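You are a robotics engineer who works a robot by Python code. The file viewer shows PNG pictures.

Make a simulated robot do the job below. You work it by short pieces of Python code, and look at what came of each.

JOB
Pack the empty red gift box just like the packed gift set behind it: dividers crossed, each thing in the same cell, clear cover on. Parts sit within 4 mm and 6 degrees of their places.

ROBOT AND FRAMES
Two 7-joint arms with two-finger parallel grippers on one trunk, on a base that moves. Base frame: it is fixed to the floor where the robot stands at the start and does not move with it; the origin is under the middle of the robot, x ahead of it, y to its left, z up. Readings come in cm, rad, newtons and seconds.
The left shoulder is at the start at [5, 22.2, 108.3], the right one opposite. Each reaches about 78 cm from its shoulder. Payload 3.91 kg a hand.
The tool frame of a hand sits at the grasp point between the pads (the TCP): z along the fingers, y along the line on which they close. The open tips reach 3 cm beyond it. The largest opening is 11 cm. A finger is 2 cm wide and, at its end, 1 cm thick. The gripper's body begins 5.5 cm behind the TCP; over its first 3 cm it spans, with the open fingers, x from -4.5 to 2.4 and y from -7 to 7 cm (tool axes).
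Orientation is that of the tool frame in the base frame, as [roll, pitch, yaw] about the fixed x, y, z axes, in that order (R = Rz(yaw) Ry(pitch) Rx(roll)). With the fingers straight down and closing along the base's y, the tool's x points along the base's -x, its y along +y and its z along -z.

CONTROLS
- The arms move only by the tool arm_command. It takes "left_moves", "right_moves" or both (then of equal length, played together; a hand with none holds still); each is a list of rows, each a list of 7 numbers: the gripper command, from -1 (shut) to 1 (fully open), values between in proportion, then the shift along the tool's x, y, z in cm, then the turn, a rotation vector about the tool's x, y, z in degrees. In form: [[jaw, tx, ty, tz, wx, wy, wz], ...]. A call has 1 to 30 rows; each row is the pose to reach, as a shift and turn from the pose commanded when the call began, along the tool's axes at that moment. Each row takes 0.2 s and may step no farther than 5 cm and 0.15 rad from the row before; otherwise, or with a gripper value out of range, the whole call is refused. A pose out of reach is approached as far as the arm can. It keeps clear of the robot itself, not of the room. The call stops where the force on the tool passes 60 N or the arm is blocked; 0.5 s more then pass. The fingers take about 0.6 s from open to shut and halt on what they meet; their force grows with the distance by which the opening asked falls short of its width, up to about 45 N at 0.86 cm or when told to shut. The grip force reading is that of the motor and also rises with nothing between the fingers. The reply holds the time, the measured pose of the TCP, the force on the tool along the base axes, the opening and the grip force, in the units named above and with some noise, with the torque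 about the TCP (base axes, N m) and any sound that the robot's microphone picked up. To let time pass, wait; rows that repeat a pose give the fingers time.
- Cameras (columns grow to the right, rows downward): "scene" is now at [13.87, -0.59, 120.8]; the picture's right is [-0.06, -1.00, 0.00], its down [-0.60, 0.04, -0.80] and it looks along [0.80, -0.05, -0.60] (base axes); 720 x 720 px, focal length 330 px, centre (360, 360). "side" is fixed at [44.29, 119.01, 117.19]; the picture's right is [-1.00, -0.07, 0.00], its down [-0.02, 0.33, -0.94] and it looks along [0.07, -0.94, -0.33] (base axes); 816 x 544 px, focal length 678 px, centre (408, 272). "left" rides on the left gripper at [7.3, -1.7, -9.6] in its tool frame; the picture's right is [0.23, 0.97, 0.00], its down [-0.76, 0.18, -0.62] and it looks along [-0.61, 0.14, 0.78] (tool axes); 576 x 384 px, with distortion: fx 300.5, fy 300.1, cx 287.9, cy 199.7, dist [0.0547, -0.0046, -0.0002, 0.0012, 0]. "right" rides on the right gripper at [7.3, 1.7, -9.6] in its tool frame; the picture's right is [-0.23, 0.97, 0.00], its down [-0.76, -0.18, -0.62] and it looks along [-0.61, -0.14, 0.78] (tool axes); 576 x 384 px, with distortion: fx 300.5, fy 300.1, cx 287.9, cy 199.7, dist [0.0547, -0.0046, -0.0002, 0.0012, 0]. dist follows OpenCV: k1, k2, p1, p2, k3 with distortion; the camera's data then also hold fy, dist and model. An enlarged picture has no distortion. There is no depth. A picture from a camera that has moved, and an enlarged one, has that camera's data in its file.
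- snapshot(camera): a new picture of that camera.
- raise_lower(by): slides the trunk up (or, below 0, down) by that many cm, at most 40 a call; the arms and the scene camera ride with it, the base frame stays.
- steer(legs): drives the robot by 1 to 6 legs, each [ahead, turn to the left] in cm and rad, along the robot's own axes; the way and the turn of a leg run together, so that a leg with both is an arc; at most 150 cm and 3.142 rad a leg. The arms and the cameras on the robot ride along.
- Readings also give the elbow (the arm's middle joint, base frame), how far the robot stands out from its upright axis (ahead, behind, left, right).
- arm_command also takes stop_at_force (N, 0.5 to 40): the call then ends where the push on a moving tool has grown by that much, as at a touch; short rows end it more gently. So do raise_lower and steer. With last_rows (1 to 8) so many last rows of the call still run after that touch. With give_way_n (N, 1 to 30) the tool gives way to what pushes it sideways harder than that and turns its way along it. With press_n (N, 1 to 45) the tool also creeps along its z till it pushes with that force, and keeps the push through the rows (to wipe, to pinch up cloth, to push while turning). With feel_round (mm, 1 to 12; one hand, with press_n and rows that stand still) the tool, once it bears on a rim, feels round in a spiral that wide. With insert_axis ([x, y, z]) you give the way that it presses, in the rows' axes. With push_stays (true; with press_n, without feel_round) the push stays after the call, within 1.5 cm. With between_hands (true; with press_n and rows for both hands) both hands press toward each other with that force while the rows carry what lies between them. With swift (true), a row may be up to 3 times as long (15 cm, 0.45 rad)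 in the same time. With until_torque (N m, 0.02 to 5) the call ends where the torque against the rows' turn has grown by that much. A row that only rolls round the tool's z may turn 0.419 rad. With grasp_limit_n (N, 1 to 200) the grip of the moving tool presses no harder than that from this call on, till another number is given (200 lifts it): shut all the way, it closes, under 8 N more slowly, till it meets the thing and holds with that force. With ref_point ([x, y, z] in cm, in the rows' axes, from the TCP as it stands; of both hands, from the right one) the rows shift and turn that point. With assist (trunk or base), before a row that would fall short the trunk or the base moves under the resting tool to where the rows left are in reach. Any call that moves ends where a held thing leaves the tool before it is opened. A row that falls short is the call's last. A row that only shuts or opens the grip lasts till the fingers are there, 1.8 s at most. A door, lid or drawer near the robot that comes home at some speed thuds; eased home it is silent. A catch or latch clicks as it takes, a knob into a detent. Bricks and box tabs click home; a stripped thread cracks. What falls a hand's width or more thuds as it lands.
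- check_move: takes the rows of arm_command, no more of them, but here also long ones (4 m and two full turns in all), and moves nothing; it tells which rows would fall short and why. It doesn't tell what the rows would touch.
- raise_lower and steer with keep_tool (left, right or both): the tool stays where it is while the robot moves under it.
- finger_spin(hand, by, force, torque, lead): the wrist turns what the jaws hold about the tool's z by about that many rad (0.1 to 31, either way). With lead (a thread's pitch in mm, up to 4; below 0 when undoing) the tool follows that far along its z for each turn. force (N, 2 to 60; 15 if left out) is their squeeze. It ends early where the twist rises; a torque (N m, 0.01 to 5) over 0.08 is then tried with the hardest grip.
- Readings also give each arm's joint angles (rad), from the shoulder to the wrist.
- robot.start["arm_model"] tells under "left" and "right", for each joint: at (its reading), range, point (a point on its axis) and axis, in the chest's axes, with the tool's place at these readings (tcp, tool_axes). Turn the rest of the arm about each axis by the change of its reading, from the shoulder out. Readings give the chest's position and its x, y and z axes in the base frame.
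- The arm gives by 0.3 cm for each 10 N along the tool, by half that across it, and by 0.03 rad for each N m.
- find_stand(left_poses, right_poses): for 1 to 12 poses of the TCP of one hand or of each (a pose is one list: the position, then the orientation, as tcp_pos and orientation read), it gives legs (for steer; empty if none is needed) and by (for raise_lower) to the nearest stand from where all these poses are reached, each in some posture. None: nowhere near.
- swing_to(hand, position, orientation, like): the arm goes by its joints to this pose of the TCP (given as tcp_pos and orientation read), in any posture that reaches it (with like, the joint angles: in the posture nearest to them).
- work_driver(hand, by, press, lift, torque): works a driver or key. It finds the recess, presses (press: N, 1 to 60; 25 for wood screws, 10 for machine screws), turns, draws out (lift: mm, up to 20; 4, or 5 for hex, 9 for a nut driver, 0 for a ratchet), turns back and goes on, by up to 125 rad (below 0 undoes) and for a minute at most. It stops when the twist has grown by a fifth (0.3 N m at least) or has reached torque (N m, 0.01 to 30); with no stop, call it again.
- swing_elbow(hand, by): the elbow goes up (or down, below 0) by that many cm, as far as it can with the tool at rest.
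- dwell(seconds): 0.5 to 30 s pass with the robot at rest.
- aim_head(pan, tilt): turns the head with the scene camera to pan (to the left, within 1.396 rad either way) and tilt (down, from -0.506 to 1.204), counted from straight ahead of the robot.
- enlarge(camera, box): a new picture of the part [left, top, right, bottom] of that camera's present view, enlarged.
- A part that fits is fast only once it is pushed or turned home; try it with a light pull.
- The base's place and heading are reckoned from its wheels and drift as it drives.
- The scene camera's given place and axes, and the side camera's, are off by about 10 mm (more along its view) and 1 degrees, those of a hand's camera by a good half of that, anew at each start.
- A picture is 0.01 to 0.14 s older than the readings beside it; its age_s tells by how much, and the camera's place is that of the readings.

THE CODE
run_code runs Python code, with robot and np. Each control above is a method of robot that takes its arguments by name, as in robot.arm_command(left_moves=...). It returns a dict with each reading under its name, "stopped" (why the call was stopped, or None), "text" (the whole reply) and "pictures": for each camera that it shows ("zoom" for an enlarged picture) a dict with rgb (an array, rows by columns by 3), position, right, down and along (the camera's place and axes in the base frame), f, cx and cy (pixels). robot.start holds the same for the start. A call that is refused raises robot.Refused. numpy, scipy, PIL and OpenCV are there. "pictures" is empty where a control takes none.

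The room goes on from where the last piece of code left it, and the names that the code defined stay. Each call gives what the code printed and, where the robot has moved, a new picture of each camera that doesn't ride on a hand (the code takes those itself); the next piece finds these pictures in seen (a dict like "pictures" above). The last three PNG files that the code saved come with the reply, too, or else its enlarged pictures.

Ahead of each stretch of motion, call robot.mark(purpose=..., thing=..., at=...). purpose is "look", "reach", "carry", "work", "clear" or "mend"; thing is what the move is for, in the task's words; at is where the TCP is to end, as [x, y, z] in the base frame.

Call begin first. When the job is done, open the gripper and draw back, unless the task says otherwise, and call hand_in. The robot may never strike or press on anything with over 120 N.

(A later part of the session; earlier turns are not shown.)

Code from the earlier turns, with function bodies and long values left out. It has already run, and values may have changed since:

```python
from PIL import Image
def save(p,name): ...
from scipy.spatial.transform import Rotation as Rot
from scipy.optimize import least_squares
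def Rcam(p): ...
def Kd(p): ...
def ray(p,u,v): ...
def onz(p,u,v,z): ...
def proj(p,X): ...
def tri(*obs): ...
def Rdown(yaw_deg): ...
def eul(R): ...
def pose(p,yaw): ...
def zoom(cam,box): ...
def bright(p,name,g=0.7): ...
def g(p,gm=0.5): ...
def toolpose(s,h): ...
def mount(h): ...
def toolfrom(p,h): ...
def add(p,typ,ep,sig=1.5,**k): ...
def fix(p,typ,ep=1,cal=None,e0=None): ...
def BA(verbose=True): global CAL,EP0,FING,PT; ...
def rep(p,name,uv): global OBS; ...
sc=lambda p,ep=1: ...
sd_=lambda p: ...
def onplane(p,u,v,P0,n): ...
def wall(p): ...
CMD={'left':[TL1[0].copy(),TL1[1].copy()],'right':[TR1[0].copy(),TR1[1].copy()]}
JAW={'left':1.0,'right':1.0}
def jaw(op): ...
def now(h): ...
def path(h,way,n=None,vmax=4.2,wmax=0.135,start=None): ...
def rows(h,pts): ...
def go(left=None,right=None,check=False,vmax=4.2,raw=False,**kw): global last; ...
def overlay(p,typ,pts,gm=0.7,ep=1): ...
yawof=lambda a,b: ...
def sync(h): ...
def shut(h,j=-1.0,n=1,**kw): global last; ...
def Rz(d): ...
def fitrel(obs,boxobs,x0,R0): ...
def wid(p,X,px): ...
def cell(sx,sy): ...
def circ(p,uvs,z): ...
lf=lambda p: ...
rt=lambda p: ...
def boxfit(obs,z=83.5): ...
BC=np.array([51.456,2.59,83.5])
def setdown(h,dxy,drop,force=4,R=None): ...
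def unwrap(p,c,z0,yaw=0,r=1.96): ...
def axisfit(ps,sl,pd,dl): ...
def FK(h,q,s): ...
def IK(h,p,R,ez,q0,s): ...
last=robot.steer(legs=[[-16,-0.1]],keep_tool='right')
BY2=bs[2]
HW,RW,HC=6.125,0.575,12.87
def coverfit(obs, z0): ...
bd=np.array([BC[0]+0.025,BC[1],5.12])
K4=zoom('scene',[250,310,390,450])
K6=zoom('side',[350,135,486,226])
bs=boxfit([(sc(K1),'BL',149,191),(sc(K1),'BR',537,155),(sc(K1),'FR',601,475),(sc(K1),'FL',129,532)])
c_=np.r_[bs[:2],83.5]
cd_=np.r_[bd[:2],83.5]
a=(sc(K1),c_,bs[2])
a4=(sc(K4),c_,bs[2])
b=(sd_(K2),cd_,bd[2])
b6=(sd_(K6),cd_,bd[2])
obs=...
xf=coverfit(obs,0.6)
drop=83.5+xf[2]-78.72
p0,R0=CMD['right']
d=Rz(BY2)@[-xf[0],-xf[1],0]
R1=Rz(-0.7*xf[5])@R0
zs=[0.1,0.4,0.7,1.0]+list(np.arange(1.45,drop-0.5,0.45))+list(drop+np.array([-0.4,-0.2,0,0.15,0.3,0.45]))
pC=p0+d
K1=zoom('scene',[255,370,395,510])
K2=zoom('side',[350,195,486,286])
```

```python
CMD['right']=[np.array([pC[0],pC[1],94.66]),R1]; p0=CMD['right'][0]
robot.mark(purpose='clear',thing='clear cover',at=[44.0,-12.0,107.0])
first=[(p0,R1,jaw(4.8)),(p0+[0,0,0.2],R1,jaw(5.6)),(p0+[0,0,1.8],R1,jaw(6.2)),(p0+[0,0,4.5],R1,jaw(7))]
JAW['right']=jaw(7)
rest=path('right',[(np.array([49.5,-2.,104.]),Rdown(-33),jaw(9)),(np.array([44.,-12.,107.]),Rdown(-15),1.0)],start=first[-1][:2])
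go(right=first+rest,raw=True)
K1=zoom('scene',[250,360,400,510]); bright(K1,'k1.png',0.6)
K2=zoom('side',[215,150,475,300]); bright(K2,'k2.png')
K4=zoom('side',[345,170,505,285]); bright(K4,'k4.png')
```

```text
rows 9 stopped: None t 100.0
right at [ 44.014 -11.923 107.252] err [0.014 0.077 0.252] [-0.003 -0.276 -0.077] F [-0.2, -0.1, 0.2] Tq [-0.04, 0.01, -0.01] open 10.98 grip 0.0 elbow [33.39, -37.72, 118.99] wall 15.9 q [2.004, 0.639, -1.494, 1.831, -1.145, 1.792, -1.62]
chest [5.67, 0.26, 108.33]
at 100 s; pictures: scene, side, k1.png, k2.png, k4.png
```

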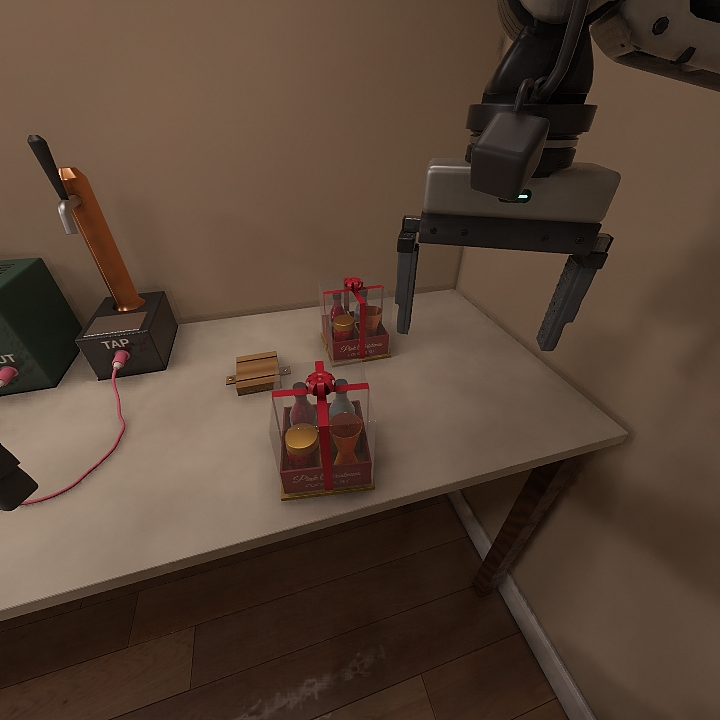

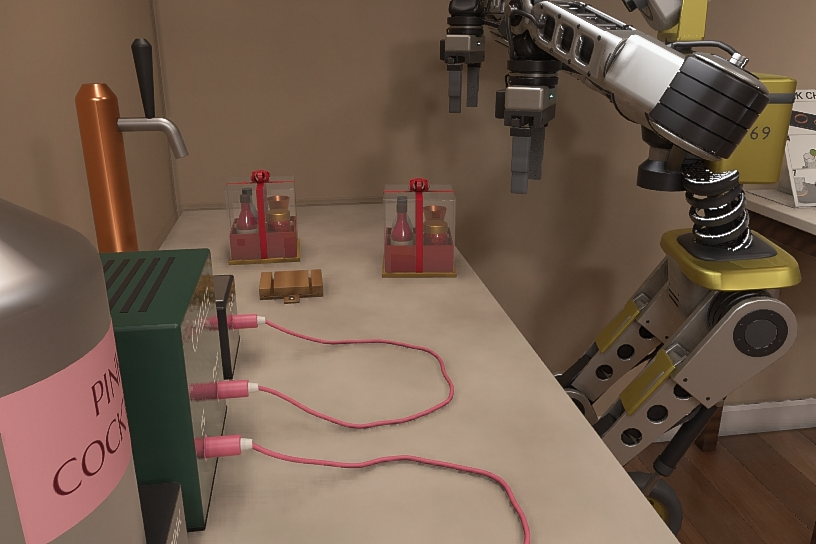

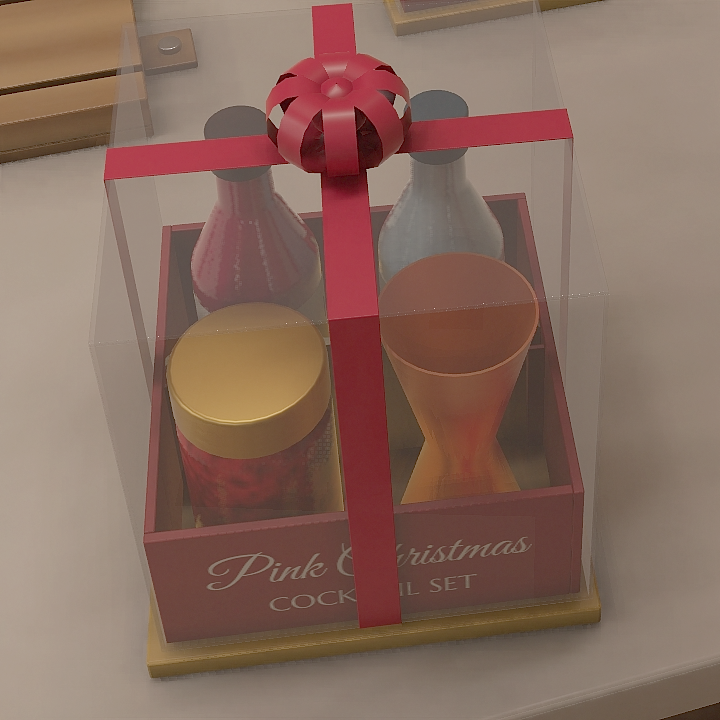

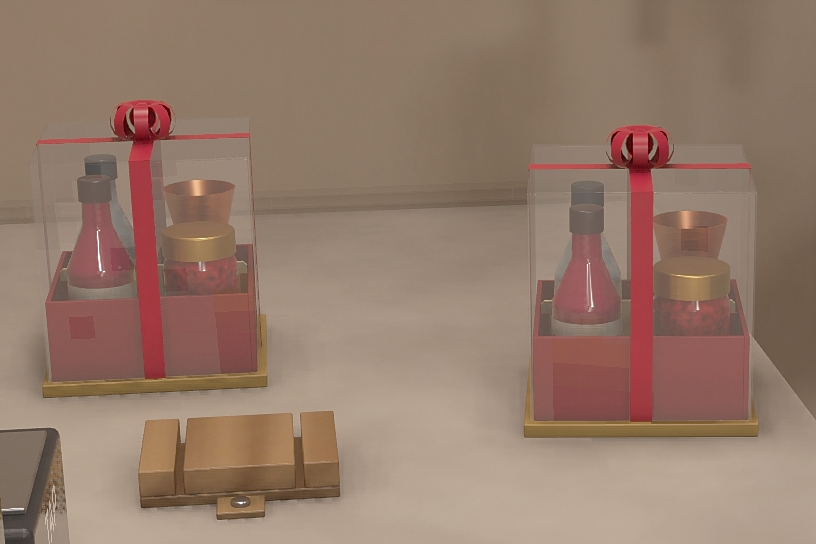

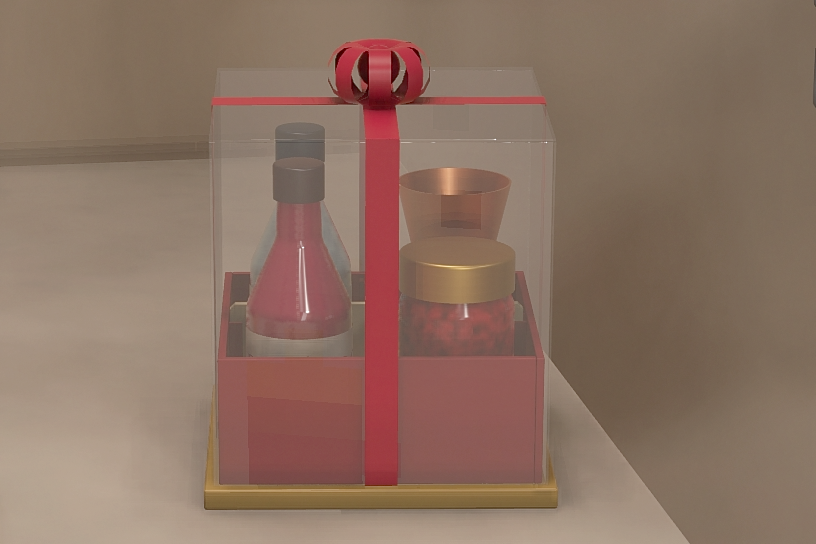

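```python
bs=boxfit([(sc(K1),'BL',162,227),(sc(K1),'BR',525,193),(sc(K1),'FR',584,491),(sc(K1),'FL',144,545)])
a=(sc(K1),np.r_[bs[:2],83.5],bs[2]); b=(sd_(K4),np.r_[bd[:2],83.5],bd[2])
obs=[a+((-HW,RW,0),360,628),a+((-HW,-RW,0),402,623),a+((-HW,RW,HC),329,319),a+((-HW,-RW,HC),379,315),a+((RW,HW,HC),107,150),a+((-RW,HW,HC),104,181),a+((RW,-HW,HC),567,109),a+((-RW,-HW,HC),573,138),a+((HW,RW,HC),312,6),
     b+((RW,HW,0),365,486),b+((-RW,HW,0),398,486),b+((RW,HW,HC),365,140),b+((-RW,HW,HC),400,140)]
xf=coverfit(obs,-4.8); print('top over rim: new',xf[2]+HC*xf[7],'model',PT['mLa'][2]-PT['mBL'][2])
```

```text
box [51.466  2.445  5.145] res [-0.1 -0.2 -0.9 -0.6  1.   1.2 -0.2 -0.7]
cover in box [-0.002 -0.104 -4.781] turn [-0.063  0.167  0.074] scale [1.001 1.   ] sd [0.022 0.023 0.023 0.106 0.104 0.12 ]
[ 1.1  1.1 -0.2  0.9  0.8  1.3  0.   0.2 -0.1  0.8 -0.1 -0.4 -1.3  0.2 -0.3 -0.9 -0.6  1.7 -0.2 -0.7 -1.5 -0.9 -0.4 -1.3 -2.5 -1.5  0.4 -0. ]
top over rim: new 8.087575281882918 model 8.108274281550791
at 100 s; pictures: none, as the robot has not moved
```

Request:
hand_in()

```text
Handed in.
```

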